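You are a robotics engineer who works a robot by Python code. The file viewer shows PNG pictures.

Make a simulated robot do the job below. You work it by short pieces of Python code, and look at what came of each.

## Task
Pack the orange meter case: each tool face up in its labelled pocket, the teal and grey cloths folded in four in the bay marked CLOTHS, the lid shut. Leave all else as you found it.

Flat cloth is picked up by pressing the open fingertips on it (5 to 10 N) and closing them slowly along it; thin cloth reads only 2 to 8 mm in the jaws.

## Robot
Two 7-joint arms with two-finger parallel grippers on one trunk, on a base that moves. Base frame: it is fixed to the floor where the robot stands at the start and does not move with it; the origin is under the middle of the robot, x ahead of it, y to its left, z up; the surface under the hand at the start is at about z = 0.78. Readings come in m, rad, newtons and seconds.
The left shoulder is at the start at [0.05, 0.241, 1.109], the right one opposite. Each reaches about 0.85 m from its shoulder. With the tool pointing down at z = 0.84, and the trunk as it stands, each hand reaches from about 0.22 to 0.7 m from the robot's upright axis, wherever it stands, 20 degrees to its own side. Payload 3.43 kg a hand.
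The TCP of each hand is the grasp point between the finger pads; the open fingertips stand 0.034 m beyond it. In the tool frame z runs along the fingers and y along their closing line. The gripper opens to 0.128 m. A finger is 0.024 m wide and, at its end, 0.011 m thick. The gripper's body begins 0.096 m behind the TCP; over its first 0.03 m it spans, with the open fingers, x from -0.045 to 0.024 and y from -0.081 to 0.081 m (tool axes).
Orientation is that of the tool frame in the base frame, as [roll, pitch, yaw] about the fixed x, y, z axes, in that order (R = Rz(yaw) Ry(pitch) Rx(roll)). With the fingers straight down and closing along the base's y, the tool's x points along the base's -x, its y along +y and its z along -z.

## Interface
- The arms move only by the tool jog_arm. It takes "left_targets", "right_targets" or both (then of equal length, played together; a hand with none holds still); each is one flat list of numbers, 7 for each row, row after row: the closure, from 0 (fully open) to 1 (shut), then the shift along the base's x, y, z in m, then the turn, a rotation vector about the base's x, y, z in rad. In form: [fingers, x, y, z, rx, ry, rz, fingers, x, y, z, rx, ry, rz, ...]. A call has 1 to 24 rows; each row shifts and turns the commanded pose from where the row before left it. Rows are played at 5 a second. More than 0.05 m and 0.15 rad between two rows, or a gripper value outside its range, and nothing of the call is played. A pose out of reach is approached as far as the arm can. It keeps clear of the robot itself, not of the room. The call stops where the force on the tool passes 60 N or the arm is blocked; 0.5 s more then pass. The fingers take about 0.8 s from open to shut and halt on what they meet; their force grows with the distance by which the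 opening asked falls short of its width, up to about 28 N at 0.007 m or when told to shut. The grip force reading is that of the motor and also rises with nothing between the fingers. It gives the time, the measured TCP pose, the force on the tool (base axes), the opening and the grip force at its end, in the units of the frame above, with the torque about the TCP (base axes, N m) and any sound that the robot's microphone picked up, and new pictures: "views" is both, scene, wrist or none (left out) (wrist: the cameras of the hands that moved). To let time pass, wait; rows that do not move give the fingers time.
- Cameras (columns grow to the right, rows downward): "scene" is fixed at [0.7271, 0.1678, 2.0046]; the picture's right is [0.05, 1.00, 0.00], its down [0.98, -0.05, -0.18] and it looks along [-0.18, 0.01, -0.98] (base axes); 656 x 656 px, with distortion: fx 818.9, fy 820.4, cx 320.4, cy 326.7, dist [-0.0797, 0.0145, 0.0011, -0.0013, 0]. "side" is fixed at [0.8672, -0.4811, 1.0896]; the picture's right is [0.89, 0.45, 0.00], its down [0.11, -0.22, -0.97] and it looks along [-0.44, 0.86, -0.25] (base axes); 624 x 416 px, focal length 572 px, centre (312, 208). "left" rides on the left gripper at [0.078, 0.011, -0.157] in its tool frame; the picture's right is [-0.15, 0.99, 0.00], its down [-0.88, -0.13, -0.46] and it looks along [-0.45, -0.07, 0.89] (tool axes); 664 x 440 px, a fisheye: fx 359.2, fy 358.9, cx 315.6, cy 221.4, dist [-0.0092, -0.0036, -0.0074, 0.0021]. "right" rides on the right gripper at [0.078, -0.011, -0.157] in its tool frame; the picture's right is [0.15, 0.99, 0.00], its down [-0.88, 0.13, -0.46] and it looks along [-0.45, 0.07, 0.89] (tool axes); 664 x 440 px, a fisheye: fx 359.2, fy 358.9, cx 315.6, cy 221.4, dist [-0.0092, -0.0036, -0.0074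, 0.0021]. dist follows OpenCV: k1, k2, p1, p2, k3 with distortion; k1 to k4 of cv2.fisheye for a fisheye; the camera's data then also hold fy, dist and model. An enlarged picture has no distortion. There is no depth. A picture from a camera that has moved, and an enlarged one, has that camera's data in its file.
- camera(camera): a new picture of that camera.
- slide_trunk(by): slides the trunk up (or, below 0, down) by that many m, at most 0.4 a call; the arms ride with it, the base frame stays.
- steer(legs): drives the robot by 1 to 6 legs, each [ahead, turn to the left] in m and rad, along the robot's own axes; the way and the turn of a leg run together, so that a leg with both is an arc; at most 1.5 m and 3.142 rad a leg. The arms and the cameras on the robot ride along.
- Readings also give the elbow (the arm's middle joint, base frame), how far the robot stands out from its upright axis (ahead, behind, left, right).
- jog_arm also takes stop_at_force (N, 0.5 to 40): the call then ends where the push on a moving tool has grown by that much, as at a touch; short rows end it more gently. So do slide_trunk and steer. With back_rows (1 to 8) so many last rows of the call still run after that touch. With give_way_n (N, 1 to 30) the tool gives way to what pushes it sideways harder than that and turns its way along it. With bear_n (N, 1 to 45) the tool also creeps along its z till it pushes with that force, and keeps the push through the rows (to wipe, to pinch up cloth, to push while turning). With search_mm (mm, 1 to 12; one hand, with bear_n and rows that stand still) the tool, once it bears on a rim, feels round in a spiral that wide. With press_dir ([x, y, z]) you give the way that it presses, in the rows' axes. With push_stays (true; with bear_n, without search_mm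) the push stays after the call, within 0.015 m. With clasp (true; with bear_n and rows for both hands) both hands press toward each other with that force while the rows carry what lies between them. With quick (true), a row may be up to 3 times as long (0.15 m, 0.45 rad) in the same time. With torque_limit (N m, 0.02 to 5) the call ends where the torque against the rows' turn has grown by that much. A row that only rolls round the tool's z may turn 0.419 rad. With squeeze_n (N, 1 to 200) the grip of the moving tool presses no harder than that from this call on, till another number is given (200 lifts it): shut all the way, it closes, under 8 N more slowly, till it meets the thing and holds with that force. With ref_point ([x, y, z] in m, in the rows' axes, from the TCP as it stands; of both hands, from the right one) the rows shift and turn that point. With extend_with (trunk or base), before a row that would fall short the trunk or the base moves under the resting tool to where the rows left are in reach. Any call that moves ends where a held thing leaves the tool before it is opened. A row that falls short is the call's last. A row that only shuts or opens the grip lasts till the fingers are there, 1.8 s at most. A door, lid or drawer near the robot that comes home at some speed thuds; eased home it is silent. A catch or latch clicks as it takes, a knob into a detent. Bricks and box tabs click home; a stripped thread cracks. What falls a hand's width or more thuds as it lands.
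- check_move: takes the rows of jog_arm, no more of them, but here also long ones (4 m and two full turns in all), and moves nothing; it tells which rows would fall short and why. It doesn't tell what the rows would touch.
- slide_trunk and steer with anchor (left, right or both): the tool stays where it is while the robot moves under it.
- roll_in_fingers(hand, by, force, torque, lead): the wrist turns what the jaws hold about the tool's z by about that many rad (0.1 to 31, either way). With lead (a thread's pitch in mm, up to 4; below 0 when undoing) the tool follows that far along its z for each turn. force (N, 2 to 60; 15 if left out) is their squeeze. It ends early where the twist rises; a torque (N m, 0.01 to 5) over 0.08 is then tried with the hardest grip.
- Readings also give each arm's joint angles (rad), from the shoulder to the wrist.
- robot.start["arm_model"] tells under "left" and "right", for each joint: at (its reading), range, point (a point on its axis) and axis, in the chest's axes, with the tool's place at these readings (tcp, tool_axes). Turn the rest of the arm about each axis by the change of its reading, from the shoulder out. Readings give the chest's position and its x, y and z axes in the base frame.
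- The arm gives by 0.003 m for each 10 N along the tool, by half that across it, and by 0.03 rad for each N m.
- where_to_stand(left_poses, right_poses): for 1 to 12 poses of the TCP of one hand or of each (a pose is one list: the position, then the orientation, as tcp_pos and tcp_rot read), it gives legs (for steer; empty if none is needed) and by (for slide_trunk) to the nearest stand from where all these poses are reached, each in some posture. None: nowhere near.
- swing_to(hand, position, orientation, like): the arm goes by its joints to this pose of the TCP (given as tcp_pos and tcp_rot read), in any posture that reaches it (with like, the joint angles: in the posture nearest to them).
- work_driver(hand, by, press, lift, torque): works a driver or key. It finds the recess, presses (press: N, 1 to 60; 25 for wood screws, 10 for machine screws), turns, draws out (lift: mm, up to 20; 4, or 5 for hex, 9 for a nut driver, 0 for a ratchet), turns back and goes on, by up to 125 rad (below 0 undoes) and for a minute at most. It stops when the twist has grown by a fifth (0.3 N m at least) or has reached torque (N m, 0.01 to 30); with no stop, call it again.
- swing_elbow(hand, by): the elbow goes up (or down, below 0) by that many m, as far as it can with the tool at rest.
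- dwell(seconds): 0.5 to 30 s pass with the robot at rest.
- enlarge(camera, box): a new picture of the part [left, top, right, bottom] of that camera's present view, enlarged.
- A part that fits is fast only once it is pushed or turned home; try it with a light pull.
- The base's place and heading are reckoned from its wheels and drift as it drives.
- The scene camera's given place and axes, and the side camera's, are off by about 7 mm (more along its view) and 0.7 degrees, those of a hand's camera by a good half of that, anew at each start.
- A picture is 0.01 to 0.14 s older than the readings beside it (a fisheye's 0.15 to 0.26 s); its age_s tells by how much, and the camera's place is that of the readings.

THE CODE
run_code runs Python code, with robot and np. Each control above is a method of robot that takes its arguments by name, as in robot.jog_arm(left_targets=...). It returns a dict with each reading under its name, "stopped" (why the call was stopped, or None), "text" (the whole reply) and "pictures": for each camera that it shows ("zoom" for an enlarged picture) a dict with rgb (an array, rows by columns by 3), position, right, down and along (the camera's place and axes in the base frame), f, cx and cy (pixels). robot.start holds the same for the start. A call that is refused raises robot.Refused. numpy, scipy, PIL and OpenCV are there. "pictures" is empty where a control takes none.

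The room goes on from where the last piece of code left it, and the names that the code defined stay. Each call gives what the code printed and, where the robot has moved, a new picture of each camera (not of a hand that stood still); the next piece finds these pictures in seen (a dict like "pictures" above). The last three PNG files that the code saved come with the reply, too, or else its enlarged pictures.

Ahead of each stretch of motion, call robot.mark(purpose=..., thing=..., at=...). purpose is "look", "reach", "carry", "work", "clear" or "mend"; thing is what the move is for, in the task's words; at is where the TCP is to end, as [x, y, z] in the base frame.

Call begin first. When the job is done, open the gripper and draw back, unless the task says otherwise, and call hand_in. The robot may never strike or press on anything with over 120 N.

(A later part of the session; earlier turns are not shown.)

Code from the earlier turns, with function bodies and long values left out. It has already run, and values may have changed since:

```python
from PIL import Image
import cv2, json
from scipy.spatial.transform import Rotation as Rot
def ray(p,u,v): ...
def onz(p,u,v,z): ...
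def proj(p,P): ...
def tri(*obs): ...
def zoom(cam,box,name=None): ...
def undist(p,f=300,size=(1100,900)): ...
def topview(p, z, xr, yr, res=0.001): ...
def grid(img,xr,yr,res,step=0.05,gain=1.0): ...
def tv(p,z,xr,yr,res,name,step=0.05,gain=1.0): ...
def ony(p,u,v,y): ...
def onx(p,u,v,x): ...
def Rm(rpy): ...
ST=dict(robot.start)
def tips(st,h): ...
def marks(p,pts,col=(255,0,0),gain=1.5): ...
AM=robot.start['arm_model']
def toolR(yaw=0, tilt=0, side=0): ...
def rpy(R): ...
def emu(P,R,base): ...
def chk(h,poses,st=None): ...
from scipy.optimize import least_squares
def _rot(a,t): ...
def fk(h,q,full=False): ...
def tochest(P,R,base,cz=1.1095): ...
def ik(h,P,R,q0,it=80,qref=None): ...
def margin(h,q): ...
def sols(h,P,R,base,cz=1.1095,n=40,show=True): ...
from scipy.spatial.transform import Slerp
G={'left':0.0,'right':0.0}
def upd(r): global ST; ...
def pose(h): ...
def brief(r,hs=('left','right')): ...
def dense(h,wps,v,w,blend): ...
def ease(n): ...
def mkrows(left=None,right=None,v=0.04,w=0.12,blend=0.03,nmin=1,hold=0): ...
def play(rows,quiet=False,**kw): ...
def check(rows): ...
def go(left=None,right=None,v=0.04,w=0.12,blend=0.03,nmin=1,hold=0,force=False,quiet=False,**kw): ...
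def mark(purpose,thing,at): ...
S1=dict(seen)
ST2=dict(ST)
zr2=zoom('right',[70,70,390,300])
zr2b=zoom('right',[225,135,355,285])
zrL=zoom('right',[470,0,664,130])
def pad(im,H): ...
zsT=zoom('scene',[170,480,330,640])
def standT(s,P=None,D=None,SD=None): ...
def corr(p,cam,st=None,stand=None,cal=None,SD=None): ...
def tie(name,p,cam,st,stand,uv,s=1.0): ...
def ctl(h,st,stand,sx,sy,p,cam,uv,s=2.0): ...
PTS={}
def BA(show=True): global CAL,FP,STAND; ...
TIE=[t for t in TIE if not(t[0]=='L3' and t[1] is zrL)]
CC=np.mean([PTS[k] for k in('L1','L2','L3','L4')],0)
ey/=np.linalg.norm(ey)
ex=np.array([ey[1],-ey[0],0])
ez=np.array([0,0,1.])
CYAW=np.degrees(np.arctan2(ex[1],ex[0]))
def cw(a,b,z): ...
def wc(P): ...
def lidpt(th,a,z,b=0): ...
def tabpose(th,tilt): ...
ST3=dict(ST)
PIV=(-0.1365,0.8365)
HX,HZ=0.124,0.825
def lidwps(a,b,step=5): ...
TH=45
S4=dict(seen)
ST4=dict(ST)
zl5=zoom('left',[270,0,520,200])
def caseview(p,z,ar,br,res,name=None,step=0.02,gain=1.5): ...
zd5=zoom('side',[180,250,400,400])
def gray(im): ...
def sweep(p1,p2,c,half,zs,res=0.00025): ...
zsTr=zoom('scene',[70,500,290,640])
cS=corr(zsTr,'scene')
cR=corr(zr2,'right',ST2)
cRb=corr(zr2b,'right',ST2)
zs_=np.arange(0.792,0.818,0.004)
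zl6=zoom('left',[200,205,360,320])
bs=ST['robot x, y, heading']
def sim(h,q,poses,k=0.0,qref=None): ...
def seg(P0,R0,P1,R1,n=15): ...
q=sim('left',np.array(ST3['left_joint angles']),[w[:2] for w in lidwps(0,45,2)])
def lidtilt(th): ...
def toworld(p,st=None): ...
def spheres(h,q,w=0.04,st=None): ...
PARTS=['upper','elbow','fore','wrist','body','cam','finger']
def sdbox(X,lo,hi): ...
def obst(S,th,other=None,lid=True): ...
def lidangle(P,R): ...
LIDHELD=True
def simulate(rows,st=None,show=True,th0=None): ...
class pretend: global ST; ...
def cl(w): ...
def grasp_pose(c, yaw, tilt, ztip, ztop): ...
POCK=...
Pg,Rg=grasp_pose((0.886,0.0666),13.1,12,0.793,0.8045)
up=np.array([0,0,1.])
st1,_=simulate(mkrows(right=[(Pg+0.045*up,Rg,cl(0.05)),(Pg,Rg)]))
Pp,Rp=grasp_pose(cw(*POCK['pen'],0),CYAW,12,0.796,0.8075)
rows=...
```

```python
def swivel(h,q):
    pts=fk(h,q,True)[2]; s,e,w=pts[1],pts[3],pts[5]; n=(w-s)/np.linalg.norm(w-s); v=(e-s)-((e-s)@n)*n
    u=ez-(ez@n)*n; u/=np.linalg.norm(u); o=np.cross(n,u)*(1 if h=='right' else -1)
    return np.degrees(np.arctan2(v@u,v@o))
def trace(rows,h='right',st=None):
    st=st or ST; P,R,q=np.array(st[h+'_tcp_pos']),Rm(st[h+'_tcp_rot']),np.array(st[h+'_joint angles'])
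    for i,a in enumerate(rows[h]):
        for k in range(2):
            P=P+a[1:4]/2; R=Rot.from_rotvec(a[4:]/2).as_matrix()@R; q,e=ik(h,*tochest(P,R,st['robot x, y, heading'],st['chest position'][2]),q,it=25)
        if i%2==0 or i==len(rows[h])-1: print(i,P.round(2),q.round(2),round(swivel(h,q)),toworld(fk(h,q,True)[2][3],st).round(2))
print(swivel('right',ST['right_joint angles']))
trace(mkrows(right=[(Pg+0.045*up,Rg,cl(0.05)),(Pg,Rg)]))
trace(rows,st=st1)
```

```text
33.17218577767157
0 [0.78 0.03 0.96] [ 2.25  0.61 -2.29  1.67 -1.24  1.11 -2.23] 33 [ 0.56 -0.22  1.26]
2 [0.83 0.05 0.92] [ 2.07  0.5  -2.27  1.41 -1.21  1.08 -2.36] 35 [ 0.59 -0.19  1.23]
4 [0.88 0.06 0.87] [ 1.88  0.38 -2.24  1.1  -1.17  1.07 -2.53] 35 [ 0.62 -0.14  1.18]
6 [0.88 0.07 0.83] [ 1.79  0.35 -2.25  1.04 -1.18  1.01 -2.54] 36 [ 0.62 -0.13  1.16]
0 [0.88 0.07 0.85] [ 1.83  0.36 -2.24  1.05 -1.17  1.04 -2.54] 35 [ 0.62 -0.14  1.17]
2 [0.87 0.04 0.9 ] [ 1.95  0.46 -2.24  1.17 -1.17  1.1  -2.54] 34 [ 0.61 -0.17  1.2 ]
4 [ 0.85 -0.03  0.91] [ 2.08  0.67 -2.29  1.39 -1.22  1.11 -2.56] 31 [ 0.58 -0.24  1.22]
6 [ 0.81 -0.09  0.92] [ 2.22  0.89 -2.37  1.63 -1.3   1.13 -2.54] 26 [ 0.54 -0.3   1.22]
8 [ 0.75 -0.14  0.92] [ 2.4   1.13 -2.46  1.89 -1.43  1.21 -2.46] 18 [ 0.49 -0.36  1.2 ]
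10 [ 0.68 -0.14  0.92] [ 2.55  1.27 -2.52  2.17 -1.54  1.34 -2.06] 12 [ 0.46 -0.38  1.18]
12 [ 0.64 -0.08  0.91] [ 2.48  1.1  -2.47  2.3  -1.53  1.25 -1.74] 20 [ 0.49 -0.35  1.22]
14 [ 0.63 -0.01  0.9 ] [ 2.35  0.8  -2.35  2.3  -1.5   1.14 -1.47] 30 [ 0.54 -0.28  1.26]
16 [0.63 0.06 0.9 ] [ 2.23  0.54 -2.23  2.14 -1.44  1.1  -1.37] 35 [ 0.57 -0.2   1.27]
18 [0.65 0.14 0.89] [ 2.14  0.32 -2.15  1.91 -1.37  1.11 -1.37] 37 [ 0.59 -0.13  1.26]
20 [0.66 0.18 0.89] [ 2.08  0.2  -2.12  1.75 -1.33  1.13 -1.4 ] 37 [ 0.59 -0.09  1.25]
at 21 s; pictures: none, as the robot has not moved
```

```python
def raised(st,dz):
    st=dict(st); c=list(st['chest position'])
    for h in('left','right'):
        q=np.array(st[h+'_joint angles'])
        for s in np.linspace(0,1,12): q,e=ik(h,*tochest(st[h+'_tcp_pos'],Rm(st[h+'_tcp_rot']),st['robot x, y, heading'],c[2]+dz*s),q)
        st[h+'_joint angles']=q.tolist()
    st['chest position']=[c[0],c[1],c[2]+dz]; return st
sr=raised(ST,0.11); print(swivel('right',sr['right_joint angles']),np.round(sr['right_joint angles'],2),np.round(sr['left_joint angles'],2))
TOOLS=dict(pen=((0.886,0.0666),13.1,14,0.8045),loupe=((0.8456,0.0048),0,8,0.812),rprobe=((0.935,-0.008),8.7,24,0.800),meter=((0.913,-0.074),9,18,0.812),
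 bat=((0.992,0.062),2,40,0.803),rclip=((0.992,0.099),3,42,0.797),fuses=((1.0,-0.045),-45,35,0.803),bclip=((0.897,-0.156),7,12,0.797),bprobe=((0.985,-0.168),25,32,0.80))
def trip_rows(Pg,Rg,Pp,Rp,th0,th1,back=False,**kw):
    Rm_=Slerp([0,1],Rot.from_matrix(np.array([Rg,Rp])))
    yb=-0.145
    w=[(Pg+0.055*up,Rg),((min(Pg[0]-0.04,0.87),min(Pg[1],-0.07),0.90),Rm_(0.2).as_matrix()),((0.78,yb,0.90),Rm_(0.5).as_matrix()),((0.645,yb,0.90),Rm_(0.8).as_matrix()),((0.61,-0.03,0.90),Rp),(Pp+0.06*up,Rp)]
    if back: w=w[::-1]
    return w
s=sr
for nm,(c,yaw,tilt,zt_) in TOOLS.items():
    Pg,Rg=grasp_pose(c,yaw,tilt,zt_-0.011,zt_); Pp,Rp=grasp_pose(cw(*POCK[nm],0),CYAW,tilt,0.796,0.807)
    print('==',nm)
    with pretend(s):
        if nm=='pen': rows=mkrows(right=[(Pg+0.055*up,Rg,cl(0.04)),(Pg,Rg)])
        else: rows=mkrows(right=trip_rows(Pg,Rg,Ppo,Rpo,0,0,True)+[(Pg,Rg)],left=lidwps(85,45))
        s,_=simulate(rows)
    with pretend(s):
        rows=mkrows(right=trip_rows(Pg,Rg,Pp,Rp,0,0)+[(Pp,Rp)],left=lidwps(45,85)); s,_=simulate(rows)
    Ppo,Rpo=Pp,Rp
```

```text
37.19027154030464 [ 2.11  0.6  -2.39  1.77 -1.44  0.9  -2.05] [ 1.77  0.24 -1.59  2.12 -1.78  1.48 -1.59]
== pen
rows 7 ikerr 0.0001 margin {'right': np.float64(0.18)} {'Rshelf': (0.017, 'wrist', 3, 45), 'Llshelf': (0.038, 'elbow', 0, 45)} elbowR [ 0.627 -0.119  1.207] elbowL [0.469 0.478 1.278]
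rows 23 ikerr 0.0002 margin {'left': np.float64(0.31), 'right': np.float64(0.0)} {'Rlid': (0.014, 'body', 12, 68), 'Rfan': (0.047, 'elbow', 11, 66), 'Rshelf': (0.016, 'wrist', 3, 51), 'Rarm': (0.039, 'fore', 19, 81), 'Llshelf': (0.039, 'elbow', 0, 46)} elbowR [ 0.624 -0.07   1.225] elbowL [0.494 0.377 1.292]
== loupe
rows 21 ikerr 0.0002 margin {'left': np.float64(0.33), 'right': np.float64(0.0)} {'Rlid': (0.006, 'body', 9, 66), 'Rfan': (0.05, 'elbow', 10, 64), 'Rshelf': (0.024, 'wrist', 17, 49), 'Rarm': (0.037, 'wrist', 3, 78), 'Llshelf': (0.038, 'elbow', 20, 45)} elbowR [ 0.623 -0.172  1.226] elbowL [0.469 0.477 1.28 ]
rows 21 ikerr 0.0001 margin {'left': np.float64(0.31), 'right': np.float64(0.0)} {'Rlid': (-0.006, 'body', 10, 66), 'Rshelf': (0.019, 'wrist', 1, 48), 'Rarm': (0.057, 'fore', 17, 81), 'Llshelf': (0.039, 'elbow', 0, 46)} elbowR [ 0.619 -0.048  1.233] elbowL [0.493 0.377 1.293]
== rprobe
rows 22 ikerr 0.0002 margin {'left': np.float64(0.33), 'right': np.float64(0.0)} {'Rlid': (0.004, 'body', 9, 67), 'Rfan': (0.051, 'elbow', 10, 65), 'Rshelf': (0.023, 'wrist', 17, 51), 'Rarm': (0.059, 'fore', 2, 80), 'Llshelf': (0.038, 'elbow', 21, 45)} elbowR [ 0.623 -0.17   1.2  ] elbowL [0.469 0.477 1.281]
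rows 24 ikerr 0.0002 margin {'left': np.float64(0.31), 'right': np.float64(0.0)} {'Rlid': (0.024, 'body', 12, 67), 'Rfan': (0.029, 'elbow', 10, 63), 'Rshelf': (0.031, 'wrist', 2, 49), 'Rarm': (0.034, 'fore', 20, 81), 'Llshelf': (0.039, 'elbow', 0, 46)} elbowR [0.601 0.004 1.189] elbowL [0.493 0.377 1.293]
== meter
rows 22 ikerr 0.0002 margin {'left': np.float64(0.33), 'right': np.float64(0.0)} {'Rlid': (0.02, 'body', 11, 63), 'Rfan': (0.029, 'elbow', 12, 61), 'Rshelf': (0.016, 'wrist', 18, 49), 'Rarm': (0.034, 'fore', 2, 80), 'Llshelf': (0.038, 'elbow', 21, 45)} elbowR [ 0.612 -0.217  1.215] elbowL [0.468 0.477 1.281]
rows 24 ikerr 0.0002 margin {'left': np.float64(0.31), 'right': np.float64(0.0)} {'Rlid': (0.002, 'body', 11, 65), 'Rfan': (0.037, 'elbow', 8, 60), 'Rshelf': (0.018, 'wrist', 2, 49), 'Rarm': (0.005, 'fore', 20, 81), 'Llshelf': (0.039, 'elbow', 0, 46)} elbowR [0.572 0.054 1.18 ] elbowL [0.493 0.377 1.293]
== bat
rows 27 ikerr 0.0002 margin {'left': np.float64(0.33), 'right': np.float64(0.0)} {'Rlid': (0.015, 'body', 11, 67), 'Rfan': (0.033, 'elbow', 13, 64), 'Rarm': (0.006, 'fore', 2, 81), 'Llshelf': (0.039, 'elbow', 26, 45)} elbowR [ 0.622 -0.097  1.164] elbowL [0.468 0.477 1.282]
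rows 26 ikerr 0.0215 margin {'left': np.float64(0.31), 'right': np.float64(0.0)} {'Rlid': (0.023, 'cam', 6, 55), 'Rfan': (0.011, 'elbow', 11, 64), 'Llshelf': (0.039, 'elbow', 0, 46)} elbowR [0.554 0.053 1.115] elbowL [0.493 0.377 1.294]
== rclip
rows 27 ikerr 0.026 margin {'left': np.float64(0.33), 'right': np.float64(0.0)} {'Rlid': (0.022, 'cam', 19, 55), 'Rfan': (0.008, 'elbow', 13, 64), 'Llshelf': (0.039, 'elbow', 26, 45)} elbowR [ 0.615 -0.068  1.147] elbowL [0.468 0.477 1.283]
rows 29 ikerr 0.0488 margin {'left': np.float64(0.31), 'right': np.float64(0.0)} {'Rlid': (0.021, 'cam', 6, 54), 'Rfan': (0.007, 'elbow', 12, 63), 'Rarm': (0.048, 'elbow', 23, 79), 'Llshelf': (0.039, 'elbow', 0, 46)} elbowR [0.492 0.072 1.047] elbowL [0.493 0.377 1.294]
== fuses
rows 27 ikerr 0.0402 margin {'left': np.float64(0.33), 'right': np.float64(0.0)} {'Rlid': (-0.011, 'cam', 18, 56), 'Rfan': (-0.0, 'elbow', 14, 62), 'Rbox': (0.056, 'elbow', 10, 69), 'Rshelf': (0.048, 'fore', 23, 48), 'Llshelf': (0.039, 'elbow', 26, 45)} elbowR [ 0.596 -0.032  1.113] elbowL [0.468 0.477 1.283]
rows 24 ikerr 0.0335 margin {'left': np.float64(0.31), 'right': np.float64(0.0)} {'Rlid': (-0.004, 'cam', 7, 58), 'Rfan': (0.041, 'elbow', 11, 65), 'Rshelf': (0.042, 'fore', 2, 49), 'Rarm': (0.057, 'elbow', 20, 81), 'Llshelf': (0.039, 'elbow', 0, 46)} elbowR [0.583 0.023 1.145] elbowL [0.493 0.377 1.294]
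== bclip
rows 21 ikerr 0.0069 margin {'left': np.float64(0.33), 'right': np.float64(0.0)} {'Rlid': (0.03, 'body', 12, 60), 'Rfan': (0.021, 'elbow', 11, 62), 'Rshelf': (0.017, 'wrist', 17, 49), 'Rarm': (0.057, 'elbow', 2, 80), 'Llshelf': (0.039, 'elbow', 20, 45)} elbowR [ 0.6   -0.246  1.206] elbowL [0.468 0.477 1.284]
rows 23 ikerr 0.0002 margin {'left': np.float64(0.31), 'right': np.float64(0.0)} {'Rlid': (-0.014, 'body', 9, 62), 'Rfan': (0.053, 'elbow', 7, 59), 'Rshelf': (0.011, 'wrist', 2, 49), 'Rarm': (0.007, 'fore', 19, 81), 'Llshelf': (0.039, 'elbow', 0, 46)} elbowR [0.571 0.059 1.199] elbowL [0.493 0.377 1.295]
== bprobe
rows 25 ikerr 0.1636 margin {'left': np.float64(0.33), 'right': np.float64(0.0)} {'Rlid': (0.001, 'body', 11, 66), 'Rfan': (0.036, 'elbow', 14, 61), 'Rbox': (0.017, 'wrist', 24, 45), 'Rshelf': (0.037, 'wrist', 20, 50), 'Rarm': (0.008, 'fore', 2, 81), 'Llshelf': (0.039, 'elbow', 24, 45)} elbowR [ 0.577 -0.251  1.112] elbowL [0.468 0.477 1.285]
rows 23 ikerr 0.1548 margin {'left': np.float64(0.31), 'right': np.float64(0.0)} {'Rlid': (0.032, 'finger', 8, 61), 'Rfan': (-0.026, 'elbow', 12, 68), 'Rbox': (0.018, 'wrist', 0, 46), 'Rshelf': (0.041, 'wrist', 3, 51), 'Llshelf': (0.039, 'elbow', 0, 46)} elbowR [ 0.587 -0.061  1.076] elbowL [0.493 0.377 1.295]
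at 21 s; pictures: none, as the robot has not moved
```

```python
def syncrows(wps,th0,v=0.04,w=0.12,dth=6.5,blend=0.035):
    # wps: (P,R,g,theta) for the right hand; the left hand follows the lid's arc
    p,R=pose('right'); Ps=[p];Rs=[R];gs=[G['right']];ts=[th0]
    for P,Rn,g,t in wps:
        Ps.append(np.array(P,float)); Rs.append(Rs[-1] if Rn is None else Rn); gs.append(gs[-1] if g is None else g); ts.append(ts[-1] if t is None else t)
    c=[0]
    for i in range(1,len(Ps)): c.append(c[-1]+max(np.linalg.norm(Ps[i]-Ps[i-1])/v,Rot.from_matrix(Rs[i]@Rs[i-1].T).magnitude()/w,abs(ts[i]-ts[i-1])/dth,1e-3))
    c=np.array(c); Ps=np.array(Ps); sl=Slerp(c,Rot.from_matrix(np.array(Rs))); n=int(np.ceil(c[-1]+1.5))
    rr=[];ll=[]; pl,Rl=tabpose(th0,lidtilt(th0))
    for s in ease(n)*c[-1]:
        s=min(s,c[-1]); b=min(blend/v,s,c[-1]-s); ss=s+np.linspace(-b,b,9)
        P=np.array([np.interp(ss,c,Ps[:,k]).mean() for k in range(3)]); Rn=sl(s).as_matrix(); t=np.interp(ss,c,ts).mean()
        rr.append([np.interp(s,c,gs)]+list(P-p)+list(Rot.from_matrix(Rn@R.T).as_rotvec())); p,R=P,Rn
        Pl,Rln=tabpose(t,lidtilt(t)); ll.append([1.0]+list(Pl-pl)+list(Rot.from_matrix(Rln@Rl.T).as_rotvec())); pl,Rl=Pl,Rln
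    out={'right':np.array(rr)}
    if max(ts)-min(ts)>0.1: out['left']=np.array(ll)
    return out
def via(Pg,yaw,tilt,Pp,tiltp,thp,tho=88,half=0.025):
    yb=-0.072-half
    return [(Pg+0.05*up,toolR(yaw,tilt),None,thp),
      ((0.835,max(min(Pg[1]-0.03,-0.03),-0.14),0.925),toolR(yaw*0.5,max(12,tilt*0.7)),None,thp),
      ((0.755,yb-0.008,0.995),toolR(CYAW,8,-14),None,thp+10),
      ((0.655,yb,0.995),toolR(CYAW,8,-14),None,tho-8),
      ((0.61,-0.02,0.925),toolR(CYAW,(8+tiltp)/2,-4),None,tho),
      ((min(Pp[0],0.63),Pp[1]-0.07,Pp[2]+0.06),toolR(CYAW,tiltp),None,tho),
      (Pp+0.045*up,toolR(CYAW,tiltp),None,tho)]
def mintilt(c,yaw,ztop,st,dmax=0.592):
    sh=toworld(AM['right']['point'][1],st)
    for t in range(6,60):
        P,R=grasp_pose(c,yaw,t,ztop-0.011,ztop)
        if np.linalg.norm(P-0.236*R[:,2]-sh)<dmax: return t
for dz,thp in((0,40),(0.11,48)):
    s=raised(ST,dz); print('######## trunk',dz); prev=None
    for nm in ['pen','loupe','rprobe','meter','bat','rclip','fuses','bclip','bprobe']:
        c,yaw,_,zt_=TOOLS[nm]; tilt=mintilt(c,yaw,zt_,s)
        Pg,Rg=grasp_pose(c,yaw,tilt,zt_-0.011,zt_); Pp,Rp=grasp_pose(cw(*POCK[nm],0),CYAW,tilt,0.796,0.807)
        print('==',nm,tilt)
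        with pretend(s):
            if prev is None: rows=syncrows([(Pg+0.05*up,Rg,cl(0.04),thp),(Pg,Rg,None,None)],45)
            else: rows=syncrows(via(Pg,yaw,tilt,prev[0],prev[1],thp)[::-1]+[(Pg,Rg,None,None)],88)
            s,_=simulate(rows)
        with pretend(s):
            s,_=simulate(syncrows(via(Pg,yaw,tilt,Pp,tilt,thp)+[(Pp,Rp,None,None)],thp))
        prev=(Pp,tilt)
```

```text
######## trunk 0
== pen 6
rows 7 ikerr 0.0002 margin {'right': np.float64(0.28), 'left': np.float64(0.39)} {'Rshelf': (0.006, 'wrist', 3, 41), 'Llshelf': (0.052, 'elbow', 0, 44)} elbowR [ 0.625 -0.109  1.145] elbowL [0.454 0.478 1.217]
rows 23 ikerr 0.0002 margin {'right': np.float64(0.11), 'left': np.float64(0.14)} {'Rlid': (-0.014, 'finger', 11, 75), 'Rshelf': (0.006, 'wrist', 2, 40), 'Rarm': (0.051, 'wrist', 21, 88), 'Llshelf': (0.052, 'elbow', 5, 43)} elbowR [ 0.601 -0.073  1.226] elbowL [0.476 0.32  1.234]
== loupe 6
rows 22 ikerr 0.0002 margin {'right': np.float64(0.11), 'left': np.float64(0.14)} {'Rlid': (-0.009, 'finger', 10, 76), 'Rshelf': (0.019, 'wrist', 18, 40), 'Rarm': (0.05, 'wrist', 0, 88), 'Llshelf': (0.052, 'elbow', 17, 42)} elbowR [ 0.612 -0.181  1.185] elbowL [0.453 0.478 1.218]
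rows 22 ikerr 0.0002 margin {'right': np.float64(0.1), 'left': np.float64(0.14)} {'Rlid': (-0.012, 'finger', 9, 71), 'Rshelf': (0.015, 'wrist', 1, 40), 'Llshelf': (0.052, 'elbow', 4, 45)} elbowR [ 0.578 -0.045  1.259] elbowL [0.476 0.321 1.234]
== rprobe 9
rows 23 ikerr 0.0002 margin {'right': np.float64(0.1), 'left': np.float64(0.14)} {'Rlid': (-0.015, 'finger', 10, 75), 'Rshelf': (-0.005, 'wrist', 18, 40), 'Llshelf': (0.051, 'elbow', 16, 43)} elbowR [ 0.627 -0.129  1.126] elbowL [0.453 0.478 1.218]
rows 25 ikerr 0.0002 margin {'right': np.float64(0.1), 'left': np.float64(0.14)} {'Rlid': (-0.007, 'finger', 11, 76), 'Rshelf': (-0.0, 'wrist', 3, 40), 'Rarm': (0.035, 'fore', 21, 88), 'Llshelf': (0.051, 'elbow', 5, 44)} elbowR [ 0.587 -0.     1.205] elbowL [0.476 0.32  1.234]
== meter 6
rows 24 ikerr 0.0002 margin {'right': np.float64(0.1), 'left': np.float64(0.14)} {'Rlid': (-0.015, 'finger', 12, 75), 'Rshelf': (0.0, 'wrist', 20, 40), 'Rarm': (0.036, 'fore', 1, 88), 'Llshelf': (0.051, 'elbow', 18, 42)} elbowR [ 0.618 -0.184  1.15 ] elbowL [0.452 0.478 1.219]
rows 26 ikerr 0.0002 margin {'right': np.float64(0.09), 'left': np.float64(0.14)} {'Rlid': (-0.014, 'finger', 10, 75), 'Rshelf': (-0.002, 'wrist', 2, 40), 'Rarm': (0.023, 'fore', 22, 88), 'Llshelf': (0.051, 'elbow', 4, 43)} elbowR [0.57  0.051 1.168] elbowL [0.476 0.32  1.234]
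== bat 27
rows 29 ikerr 0.0002 margin {'right': np.float64(0.09), 'left': np.float64(0.14)} {'Rlid': (-0.02, 'finger', 14, 74), 'Rshelf': (0.017, 'wrist', 23, 40), 'Rarm': (0.023, 'fore', 2, 88), 'Llshelf': (0.05, 'elbow', 20, 44)} elbowR [ 0.626 -0.087  1.12 ] elbowL [0.452 0.478 1.22 ]
rows 27 ikerr 0.0002 margin {'right': np.float64(0.01), 'left': np.float64(0.14)} {'Rlid': (-0.012, 'finger', 12, 71), 'Rshelf': (0.019, 'wrist', 3, 40), 'Rarm': (0.035, 'wrist', 24, 88), 'Llshelf': (0.05, 'elbow', 6, 42)} elbowR [0.52  0.073 1.243] elbowL [0.476 0.321 1.234]
== rclip 31
rows 28 ikerr 0.0002 margin {'right': np.float64(0.04), 'left': np.float64(0.14)} {'Rlid': (-0.013, 'finger', 13, 71), 'Rshelf': (0.026, 'wrist', 22, 40), 'Rarm': (0.033, 'wrist', 1, 88), 'Llshelf': (0.05, 'elbow', 19, 42)} elbowR [ 0.623 -0.068  1.116] elbowL [0.452 0.478 1.221]
rows 30 ikerr 0.0174 margin {'right': np.float64(0.0), 'left': np.float64(0.14)} {'Rlid': (-0.016, 'finger', 13, 72), 'Rshelf': (0.029, 'wrist', 4, 40), 'Rarm': (0.014, 'wrist', 26, 88), 'Llshelf': (0.05, 'elbow', 7, 43)} elbowR [0.55  0.086 1.106] elbowL [0.476 0.321 1.235]
Traceback (most recent call last):
  File "code26", line 37, in <module>
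    Pg,Rg=grasp_pose(c,yaw,tilt,zt_-0.011,zt_); Pp,Rp=grasp_pose(cw(*POCK[nm],0),CYAW,tilt,0.796,0.807)
          ~~~~~~~~~~^^^^^^^^^^^^^^^^^^^^^^^^^^
  File "code23", line 68, in grasp_pose
    R=toolR(yaw,tilt); t=np.radians(tilt); f=np.array([np.cos(np.radians(yaw)),np.sin(np.radians(yaw)),0])
  File "code7", line 18, in toolR
    return (Rot.from_euler('z',yaw,degrees=True)*Rot.from_euler('y',-tilt,degrees=True)*Rot.from_euler('x',side,degrees=True)).as_matrix()@R0
                                                                    ^^^^^
TypeError: bad operand type for unary -: 'NoneType'
at 21 s; pictures: none, as the robot has not moved
```

```python
ims=[];ZZ=[]
for cam,box in [('left',[560,250,664,440]),('left',[0,280,100,440]),('right',[560,280,664,440]),('right',[0,280,100,440])]:
    z=zoom(cam,box); ZZ.append(z); im=marks(z,[],gain=2.5)
    # draw the line where the shelf edge would be for several heights
    for zz,col in[(1.05,(255,0,0)),(1.15,(255,255,0)),(1.25,(0,255,0)),(1.35,(0,255,255))]:
        for y in np.arange(-0.6,0.85,0.02):
            P=np.array([0.727+0.172*(2.0046-zz)+0.06*y,y,zz])
            if (P-z['position'])@z['along']>0.05:
                u,v=proj(z,P)
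                if 0<=u<664 and 0<=v<664: cv2.circle(im,(int(u),int(v)),2,col,-1)
    ims.append(im)
Image.fromarray(np.vstack([np.hstack(ims[:2]),np.hstack(ims[2:])])).save('z1.png')
```

```text
at 21 s; pictures: z1.png
```

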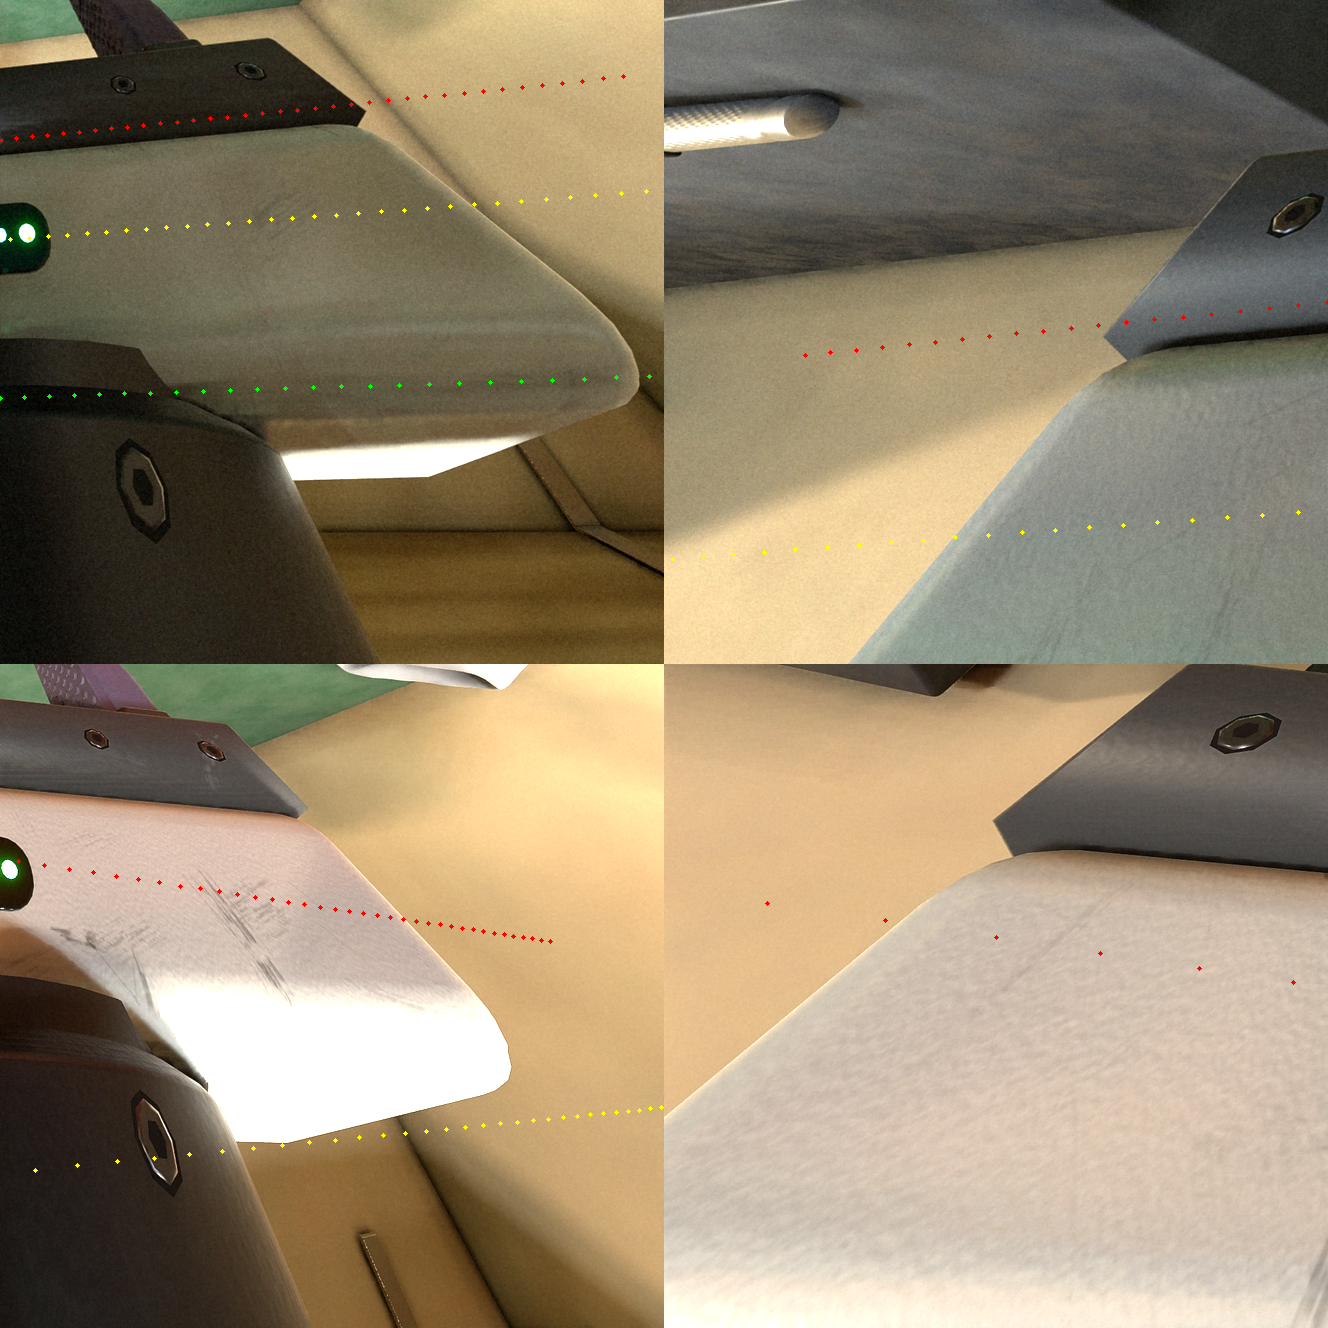

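```python
z=corr(ZZ[0],'left')
for uv in[(340,531),(450,531),(580,529)]:
    o,d=ray(z,*uv); s=(1.115+0.07*o[1]-o[0])/(d[0]-0.07*d[1]); print('shelf underside',o+d*s)
print('table far-left corner',onz(corr(S4['left'],'left'),598,253,0.78), onz(corr(S4['left'],'left'),330,305,0.78))
```

```text
shelf underside [1.1438 0.4116 1.3912]
shelf underside [1.151  0.5147 1.3913]
shelf underside [1.1592 0.6312 1.3903]
table far-left corner [1.1883 0.7945 0.78  ] [1.1391 0.0828 0.78  ]
at 21 s; pictures: none, as the robot has not moved
```

```python
_obst0=obst
def obst(S,th,other=None,lid=True):
    D=_obst0(S,th,other,lid); X=S[:,:3]
    v=np.maximum((0.727+0.172*(2.0046-X[:,2])+0.05*X[:,1])-X[:,0],1.37-X[:,2])-S[:,3]; D['shelf']=(v.min(),PARTS[int(S[v.argmin(),4])]); return D
def via(Pg,yaw,tilt,Pp,tiltp,thp,tho=86,half=0.02,yawp=None):
    yb=-0.095-half; yawp=CYAW if yawp is None else yawp
    return [(Pg+0.05*up,toolR(yaw,tilt),None,thp),
      ((0.835,max(min(Pg[1]-0.03,-0.04),-0.14),0.925),toolR(yaw*0.5,max(12,tilt*0.7)),None,thp),
      ((0.755,yb-0.008,0.99),toolR(CYAW,9,-8),None,thp+10),
      ((0.645,yb,0.99),toolR(CYAW,9,-8),None,tho-8),
      ((0.605,-0.02,0.925),toolR(CYAW*0.7+0.3*yawp,(9+tiltp)/2,-3),None,tho),
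      ((min(Pp[0],0.63),Pp[1]-0.07,Pp[2]+0.06),toolR(yawp,tiltp),None,tho),
      (Pp+0.04*up,toolR(yawp,tiltp),None,tho)]
def run(rows,sim=True,minc=0.012,force=False,**kw):
    if sim:
        st,wst=simulate(rows)
        bad={k:v for k,v in wst.items() if v[0]<minc}
        if bad and not force: raise RuntimeError(('too near',bad))
    t=check(rows)
    if 'every row is in reach' not in t:
        print('CHECK:',t)
        if not force: raise RuntimeError('not in reach')
    return play(rows,**kw)
Pg,Rg=grasp_pose((0.886,0.0666),13.1,12,0.793,0.8045)
mark('reach','tester pen',Pg)
r=run(mkrows(right=[(Pg+0.04*up,Rg,cl(0.05))]))
zp=zoom('right',[200,100,460,340]); cp=corr(zp,'right'); Image.fromarray(marks(zp,[],gain=1.5)).save('z1.png')
tv(cp,0.8045,(0.81,0.96),(0.02,0.12),0.0002,'z2.png',0.01,1.5);
```

```text
rows 5 ikerr 0.0002 margin {'right': np.float64(0.28)} {'Llshelf': (0.049, 'elbow', 4, 45)} elbowR [ 0.618 -0.138  1.182] elbowL [0.45  0.479 1.223]
t 22.0 stopped: None
  right [0.8803 0.0657 0.8687] z [ 0.2   0.05 -0.98] F [-0.5, -0.9, 0.5] w 0.05 g 0.0 elbow [0.619, -0.147, 1.17] q [ 1.82  0.39 -2.11  1.08 -1.27  1.13 -2.51]
   ["right joints allow a turn about the tool's z of: [5.585, -0.524]"]
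at 22 s; pictures: scene, right, side, z1.png, z2.png
```

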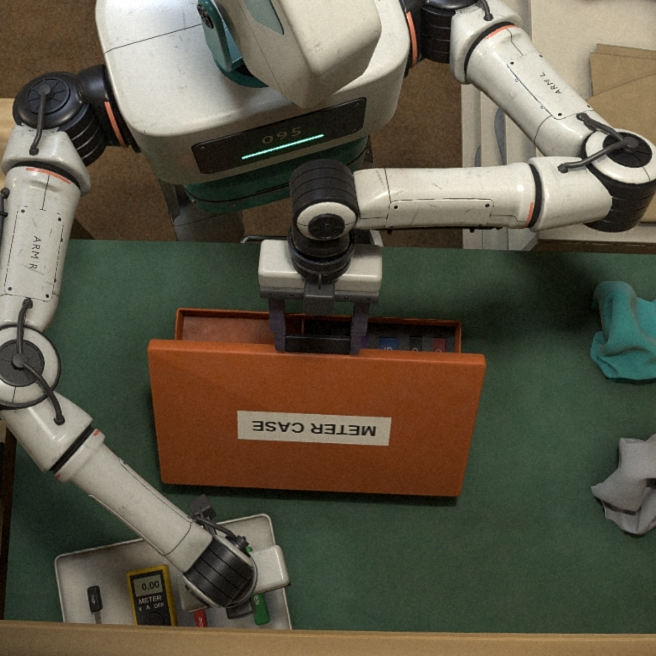

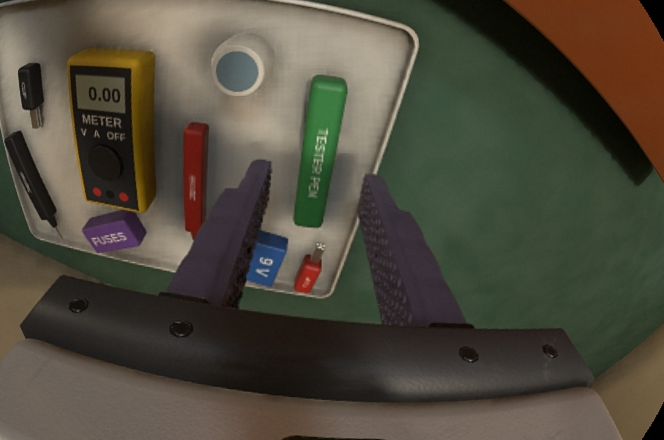

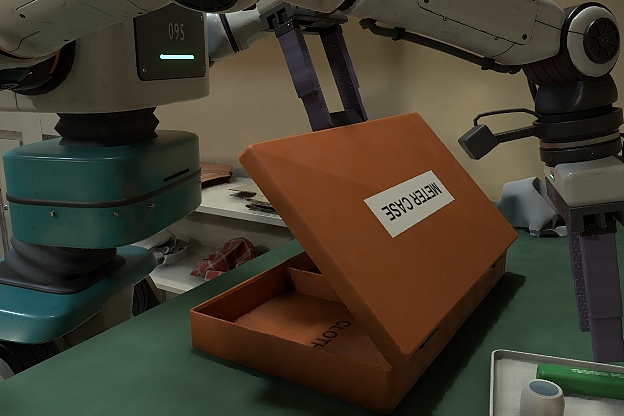

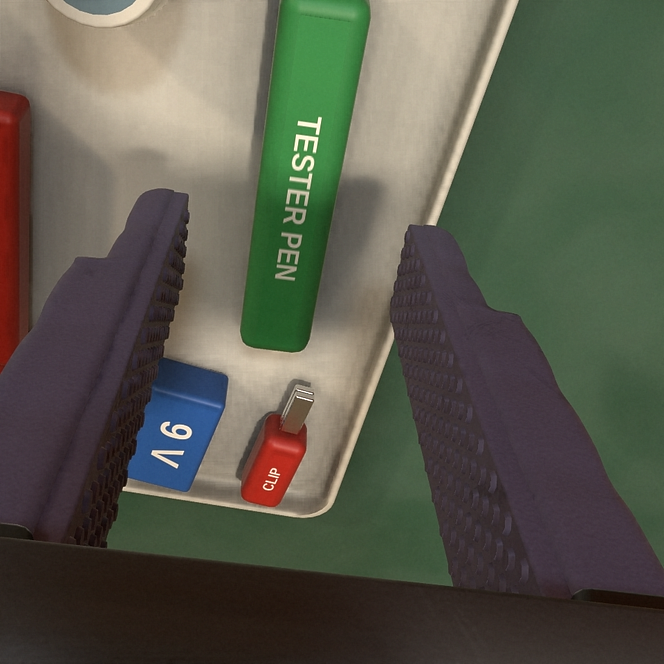

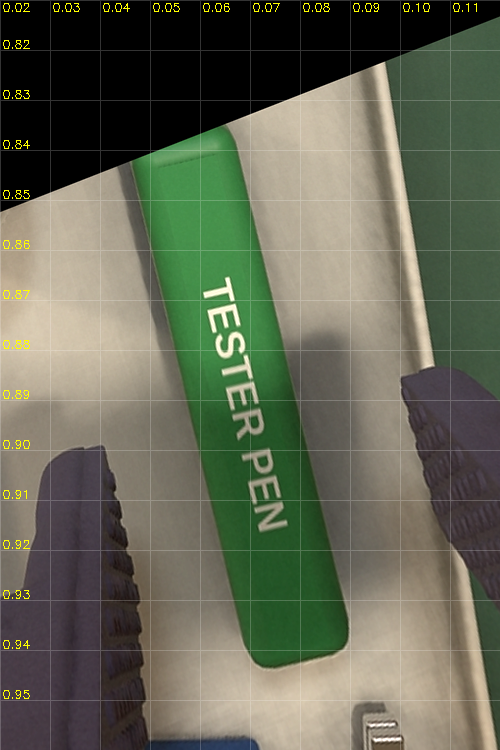

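```python
ST5=dict(ST); zq=zoom('right',[0,30,360,310]); zq2=zoom('right',[230,50,400,310]); zq3=zoom('right',[0,30,220,270]); zd6=zoom('side',[480,340,624,416])
def match(ref,oth,P,half,res=0.0002,rad=0.007):
    xr=(P[0]-half[0],P[0]+half[0]); yr=(P[1]-half[1],P[1]+half[1]); n=int(round(rad/res))
    a=gray(topview(ref,P[2],xr,yr,res)); b=gray(topview(oth,P[2],(xr[0]-n*res,xr[1]+n*res+res),(yr[0]-n*res,yr[1]+n*res+res),res))
    a=cv2.GaussianBlur(a,(0,0),1.2); b=cv2.GaussianBlur(b,(0,0),1.2)
    m=cv2.matchTemplate(b,a,cv2.TM_CCOEFF_NORMED); _,mx,_,(j,i)=cv2.minMaxLoc(m)
    di=dj=0
    if 0<i<m.shape[0]-1 and 0<j<m.shape[1]-1:
        di=0.5*(m[i-1,j]-m[i+1,j])/(m[i-1,j]-2*m[i,j]+m[i+1,j]); dj=0.5*(m[i,j-1]-m[i,j+1])/(m[i,j-1]-2*m[i,j]+m[i,j+1])
    return np.array(P)+[(i+di-n)*res,(j+dj-n)*res,0],mx
def autotie(name,P,half,views,thr=0.8):
    cs=[corr(p,c,st,s) for p,c,st,s in views]; got=[]
    for v,c in zip(views,cs):
        Q,mx=match(cs[0],c,P,half); uv=proj(c,Q)
        ok=mx>thr and 5<uv[0]<c['rgb'].shape[1]-5 and 5<uv[1]<c['rgb'].shape[0]-5
        got.append((v,uv,ok,round(mx,2),((Q-P)[:2]*1000).round(1).tolist()))
    print(name,[(g[0][1],g[3],g[4]) for g in got])
    if sum(g[2] for g in got)>=2:
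        for v,uv,ok,_,_ in got:
            if ok: tie(name,v[0],v[1],v[2],v[3],uv,1.0)
        PTS[name]=np.array(P,float)
Vs=(zsT,'scene',ST2,1); Vs2=(zsTr,'scene',ST2,1); Vr=(zr2,'right',ST2,1); Vrb=(zr2b,'right',ST2,1); Vl=(zl6,'left',ST4,1); Vq2=(zq2,'right',ST5,1); Vq3=(zq3,'right',ST5,1); Vd=(zd6,'side',ST5,1)
autotie('pen1',(0.876,0.065,0.8045),(0.012,0.006),[Vq2,Vs,Vrb,Vl,Vd])
autotie('pen2',(0.906,0.072,0.8045),(0.012,0.006),[Vq2,Vs,Vrb,Vl])
autotie('prb',(0.942,-0.007,0.80),(0.013,0.0045),[Vq3,Vrb,Vl])
autotie('met1',(0.883,-0.077,0.812),(0.008,0.016),[Vq3,Vs2,Vr])
autotie('met2',(0.903,-0.080,0.812),(0.008,0.013),[Vq3,Vs2,Vr])
autotie('bat',(0.995,0.062,0.803),(0.014,0.008),[Vrb,Vq2,Vl])
autotie('rcl',(1.002,0.101,0.798),(0.009,0.005),[Vrb,Vq2,Vl])
autotie('bcl',(0.903,-0.162,0.798),(0.009,0.005),[Vr,Vq3,Vs2])
autotie('lou',(0.8456,0.0048,0.812),(0.014,0.014),[Vs,Vrb,(zq,'right',ST5,1),Vd])
autotie('bpr',(0.992,-0.17,0.80),(0.012,0.008),[Vr,Vq3])
BA()
```

```text
pen1 [('right', 1.0, [-0.0, -0.0]), ('scene', 0.96, [-0.9, -0.1]), ('right', 0.97, [-1.0, -0.4]), ('left', 0.94, [2.5, -0.8]), ('side', 0.97, [-1.0, -0.1])]
pen2 [('right', 1.0, [0.0, -0.0]), ('scene', 0.98, [-1.2, -0.1]), ('right', 0.98, [-1.4, -0.5]), ('left', 0.95, [2.4, -0.8])]
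prb [('right', 1.0, [-0.0, 0.0]), ('right', 0.97, [-1.5, 0.3]), ('left', 0.94, [3.1, -0.9])]
met1 [('right', 1.0, [0.0, -0.0]), ('scene', 0.97, [-0.8, 0.8]), ('right', 0.97, [-0.9, 0.6])]
met2 [('right', 1.0, [-0.0, 0.0]), ('scene', 0.98, [-1.0, 0.9]), ('right', 0.93, [-1.1, 0.7])]
bat [('right', 1.0, [0.0, 0.0]), ('right', 0.99, [2.7, 0.5]), ('left', 0.97, [4.0, 0.5])]
rcl [('right', 1.0, [0.0, -0.0]), ('right', 0.98, [2.7, 0.8]), ('left', 0.9, [6.3, -2.1])]
bcl [('right', 1.0, [-0.0, 0.0]), ('right', 0.94, [0.3, -2.4]), ('scene', 0.97, [-1.8, 0.9])]
lou [('scene', 1.0, [-0.0, -0.0]), ('right', 0.88, [0.0, -0.1]), ('right', 0.82, [0.6, -0.3]), ('side', 0.77, [-0.4, 0.0])]
bpr [('right', 1.0, [-0.0, 0.0]), ('right', 0.91, [2.1, -1.7])]
cost 28.883652103187707 n 208
{'scene': array([ 0.0007, -0.0032,  0.0036,  0.0049, -0.0065,  0.0099]), 'side': array([-0.0036, -0.0003, -0.    ,  0.0005, -0.0061, -0.004 ]), 'left': array([-0.0008, -0.0039,  0.0044,  0.0006,  0.0038,  0.005 ]), 'right': array([-0.0023, -0.0002,  0.0036,  0.0008, -0.0095,  0.006 ])} [0.0117 0.0011 0.0336] {1: array([0., 0., 0.]), 0: array([ 0.0028, -0.0003, -0.0035])}
{'L1': [0.5912, 0.0705, 0.8464], 'L2': [0.6081, 0.2696, 0.8463], 'L3': [0.6579, 0.2655, 0.8464], 'L4': [0.6409, 0.0661, 0.8465], 'T1': [0.4784, 0.1408, 0.8408], 'T2': [0.4852, 0.2199, 0.8408], 'bat': [0.9982, 0.0627, 0.8034], 'bcl': [0.9006, -0.16, 0.8031], 'bpr': [0.9909, -0.1688, 0.804], 'jar': [0.8458, 0.0049, 0.8137], 'lou': [0.8456, 0.0048, 0.814], 'met1': [0.882, -0.0761, 0.814], 'met2': [0.9018, -0.079, 0.8143], 'pen1': [0.8753, 0.0648, 0.8062], 'pen2': [0.9049, 0.0718, 0.8067], 'prb': [0.9401, -0.0064, 0.803], 'rcl': [0.9997, 0.1004, 0.8033]}
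[(('L3', 'right'), [-7.6, 0.2])]
at 22 s; pictures: 078_zoom.png, 079_zoom.png, 080_zoom.png
```

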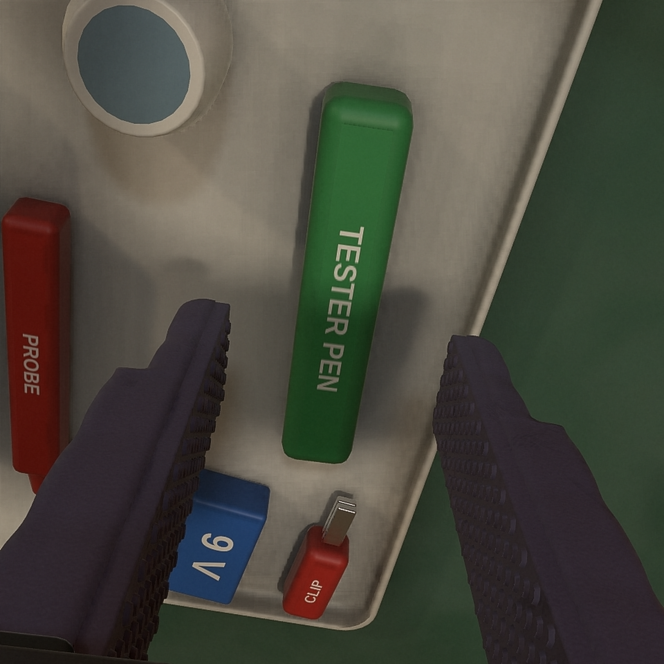

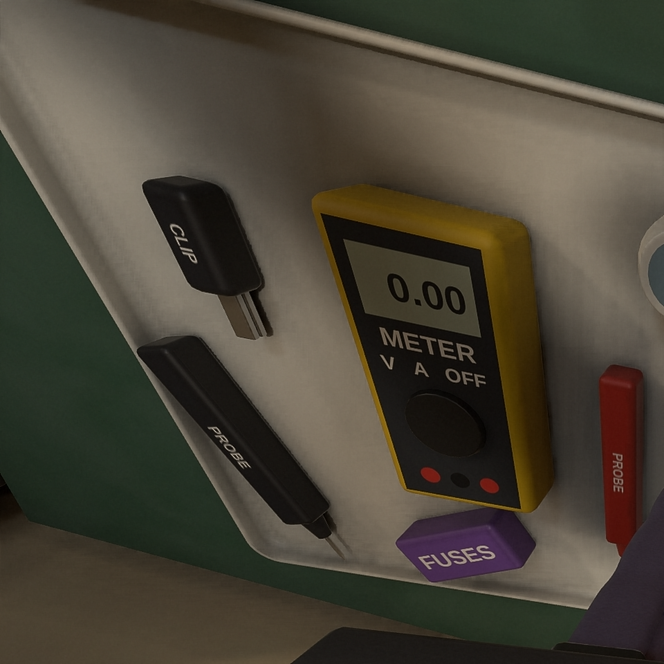

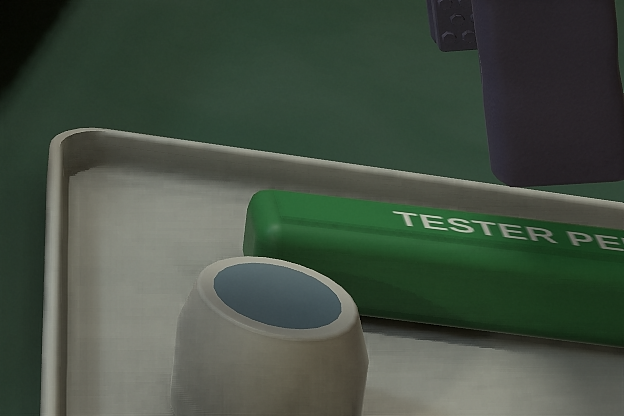

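```python
TIE=[t for t in TIE if not(t[0]=='L3' and t[1] is S1['right'])]; tie('L3',zrL,'right',ST2,1,(296,613),1.5); BA(False)
def projN(p,X):
    q=X-p['position']; c=np.stack([q@p['right'],q@p['down'],q@p['along']],1)
    return np.stack([c[:,0]/c[:,2]*p['f']+p['cx'],c[:,1]/c[:,2]*p['f']+p['cy']],1)
_g=np.array([[np.cos(a)*np.cos(b),np.sin(a)*np.cos(b),np.sin(b)] for a in np.linspace(0,np.pi/2,5) for b in np.linspace(0,np.pi/2,5)])
def rbox(L,W,H,r):
    return np.vstack([(np.array([L/2-r,W/2-r,H/2-r])+r*_g)*[a,b,c] for a in(-1,1) for b in(-1,1) for c in(-1,1)])
def hsv(im): return cv2.cvtColor(cv2.GaussianBlur(im,(0,0),0.8),cv2.COLOR_RGB2HSV).astype(int)
MASK=dict(green=lambda h:(h[...,0]>45)&(h[...,0]<80)&(h[...,1]>135), red=lambda h:((h[...,0]<7)|(h[...,0]>172))&(h[...,1]>150), blue=lambda h:(h[...,0]>98)&(h[...,0]<118)&(h[...,1]>110),
  purple=lambda h:(h[...,0]>128)&(h[...,0]<152)&(h[...,1]>105), yellow=lambda h:(h[...,0]>17)&(h[...,0]<30)&(h[...,1]>175), black=lambda h:(h[...,2]<36))
def contour(p,col,X,grow=14):
    m=MASK[col](hsv(p['rgb'])).astype(np.uint8); roi=np.zeros_like(m); cv2.fillConvexPoly(roi,cv2.convexHull(projN(p,X).astype(np.float32)).astype(np.int32),1)
    roi=cv2.dilate(roi,np.ones((2*grow+1,2*grow+1),np.uint8)); m=cv2.morphologyEx(m*roi,cv2.MORPH_CLOSE,np.ones((3,3),np.uint8))
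    cs,_=cv2.findContours(m,cv2.RETR_EXTERNAL,cv2.CHAIN_APPROX_NONE)
    if not cs: return np.zeros((0,2))
    c=max(cs,key=cv2.contourArea)[:,0].astype(float); H_,W_=m.shape
    c=c[(c[:,0]>1)&(c[:,1]>1)&(c[:,0]<W_-2)&(c[:,1]<H_-2)]
    return c[::max(1,len(c)//200)]
from scipy.spatial import ConvexHull
def hulld(uv,c):
    e=ConvexHull(uv).equations; return (c@e[:,:2].T+e[:,2]).max(1)+0.5
def boxpts(x,y,yaw,L,W,H,r,zt): return rbox(L,W,H,r)@_rot(ez,np.radians(yaw)).T+[x,y,zt-H/2]
def fitbox(views,col,x0,free=(0,1,2,3,4,5),name=None,grow=14):
    x0=np.array(x0,float); free=list(free)
    for it in range(2):
        cs=[contour(p,col,boxpts(*x0),grow if it==0 else 7) for p in views]
        def res(v):
            x=x0.copy(); x[free]=v; X=boxpts(*x); return np.concatenate([hulld(projN(p,X),c) for p,c in zip(views,cs) if len(c)])
        o=least_squares(res,x0[free],loss='cauchy',f_scale=3 if it==0 else 1.0,x_scale=np.array([.001,.001,1,.001,.001,.001,.001,.001])[free],diff_step=None); x0[free]=o.x
    if name:
        ims=[]
        for p in views:
            im=marks(p,[],gain=1.7); uv=projN(p,boxpts(*x0)); cv2.polylines(im,[(cv2.convexHull(uv.astype(np.float32))*16).astype(np.int32)],True,(255,255,0),1,cv2.LINE_AA,4)
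            lo=np.maximum(uv.min(0)-30,0).astype(int); hi=(uv.max(0)+30).astype(int); im=im[lo[1]:hi[1],lo[0]:hi[0]]; s=420/max(im.shape[:2]); im=cv2.resize(im,None,fx=s,fy=s,interpolation=cv2.INTER_CUBIC); ims.append(pad(im,422))
        OV[name]=np.hstack(ims)
    print(name,x0.round(4),'med res',np.median(np.abs(o.fun)).round(2)); return x0
OV={}
def CV(*vs): return [corr(*v) for v in vs]
FIT={}
FIT['pen']=fitbox(CV(Vq2,Vrb,Vs),'green',[0.888,0.068,13,0.11,0.022,0.022,0.004,0.8065],(0,1,2,3,4,5,6),'pen')
FIT['rprobe']=fitbox(CV(Vq3,Vrb),'red',[0.932,-0.007,8.7,0.09,0.014,0.018,0.003,0.803],(0,1,2,3,4,5),'rprobe')
FIT['meter']=fitbox(CV(Vq3,Vr),'yellow',[0.917,-0.08+0.003,9,0.118,0.058,0.03,0.005,0.8142],(0,1,2,3,4,5),'meter',25)
FIT['bat']=fitbox(CV(Vq2,Vrb,Vl),'blue',[0.995,0.062,2,0.048,0.026,0.018,0.002,0.8034],(0,1,2,3,4,5),'bat')
FIT['rclip']=fitbox(CV(Vq2,Vrb,Vl),'red',[0.997,0.10,3,0.034,0.016,0.018,0.003,0.8033],(0,1,2,3,4,5),'rclip')
FIT['fuses']=fitbox(CV(Vq3,Vl),'purple',[1.005,-0.065,-70,0.055,0.03,0.02,0.002,0.805],(0,1,2,3,4,5,7),'fuses',40)
def showOV(names,fn='z1.png',per=3):
    rows=[np.hstack([OV[n] for n in names[i:i+per]]) for i in range(0,len(names),per)]; W_=max(r.shape[1] for r in rows)
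    Image.fromarray(np.vstack([np.hstack([r,np.zeros((r.shape[0],W_-r.shape[1],3),np.uint8)]) for r in rows])).save(fn)
showOV(['pen','rprobe','meter','bat','rclip','fuses'],per=2)
```

```text
pen [ 0.8924  0.0696 13.2804  0.0999  0.0177  0.0059  0.0027  0.8065] med res 1.24
rprobe [ 0.9387 -0.0075  9.2191  0.0944  0.0146  0.0066  0.003   0.803 ] med res 0.34
meter [ 0.9177 -0.0744  8.1669  0.1179  0.0571  0.0275  0.005   0.8142] med res 0.58
bat [0.9975 0.0639 1.6453 0.0478 0.0236 0.0161 0.002  0.8034] med res 0.96
rclip [0.9997 0.102  2.7418 0.0368 0.0148 0.0085 0.003  0.8033] med res 0.84
fuses [  1.0233  -0.075  -55.6969   0.054   -0.0188   0.0047   0.002    0.8045] med res 0.43
at 22 s; pictures: z1.png
```

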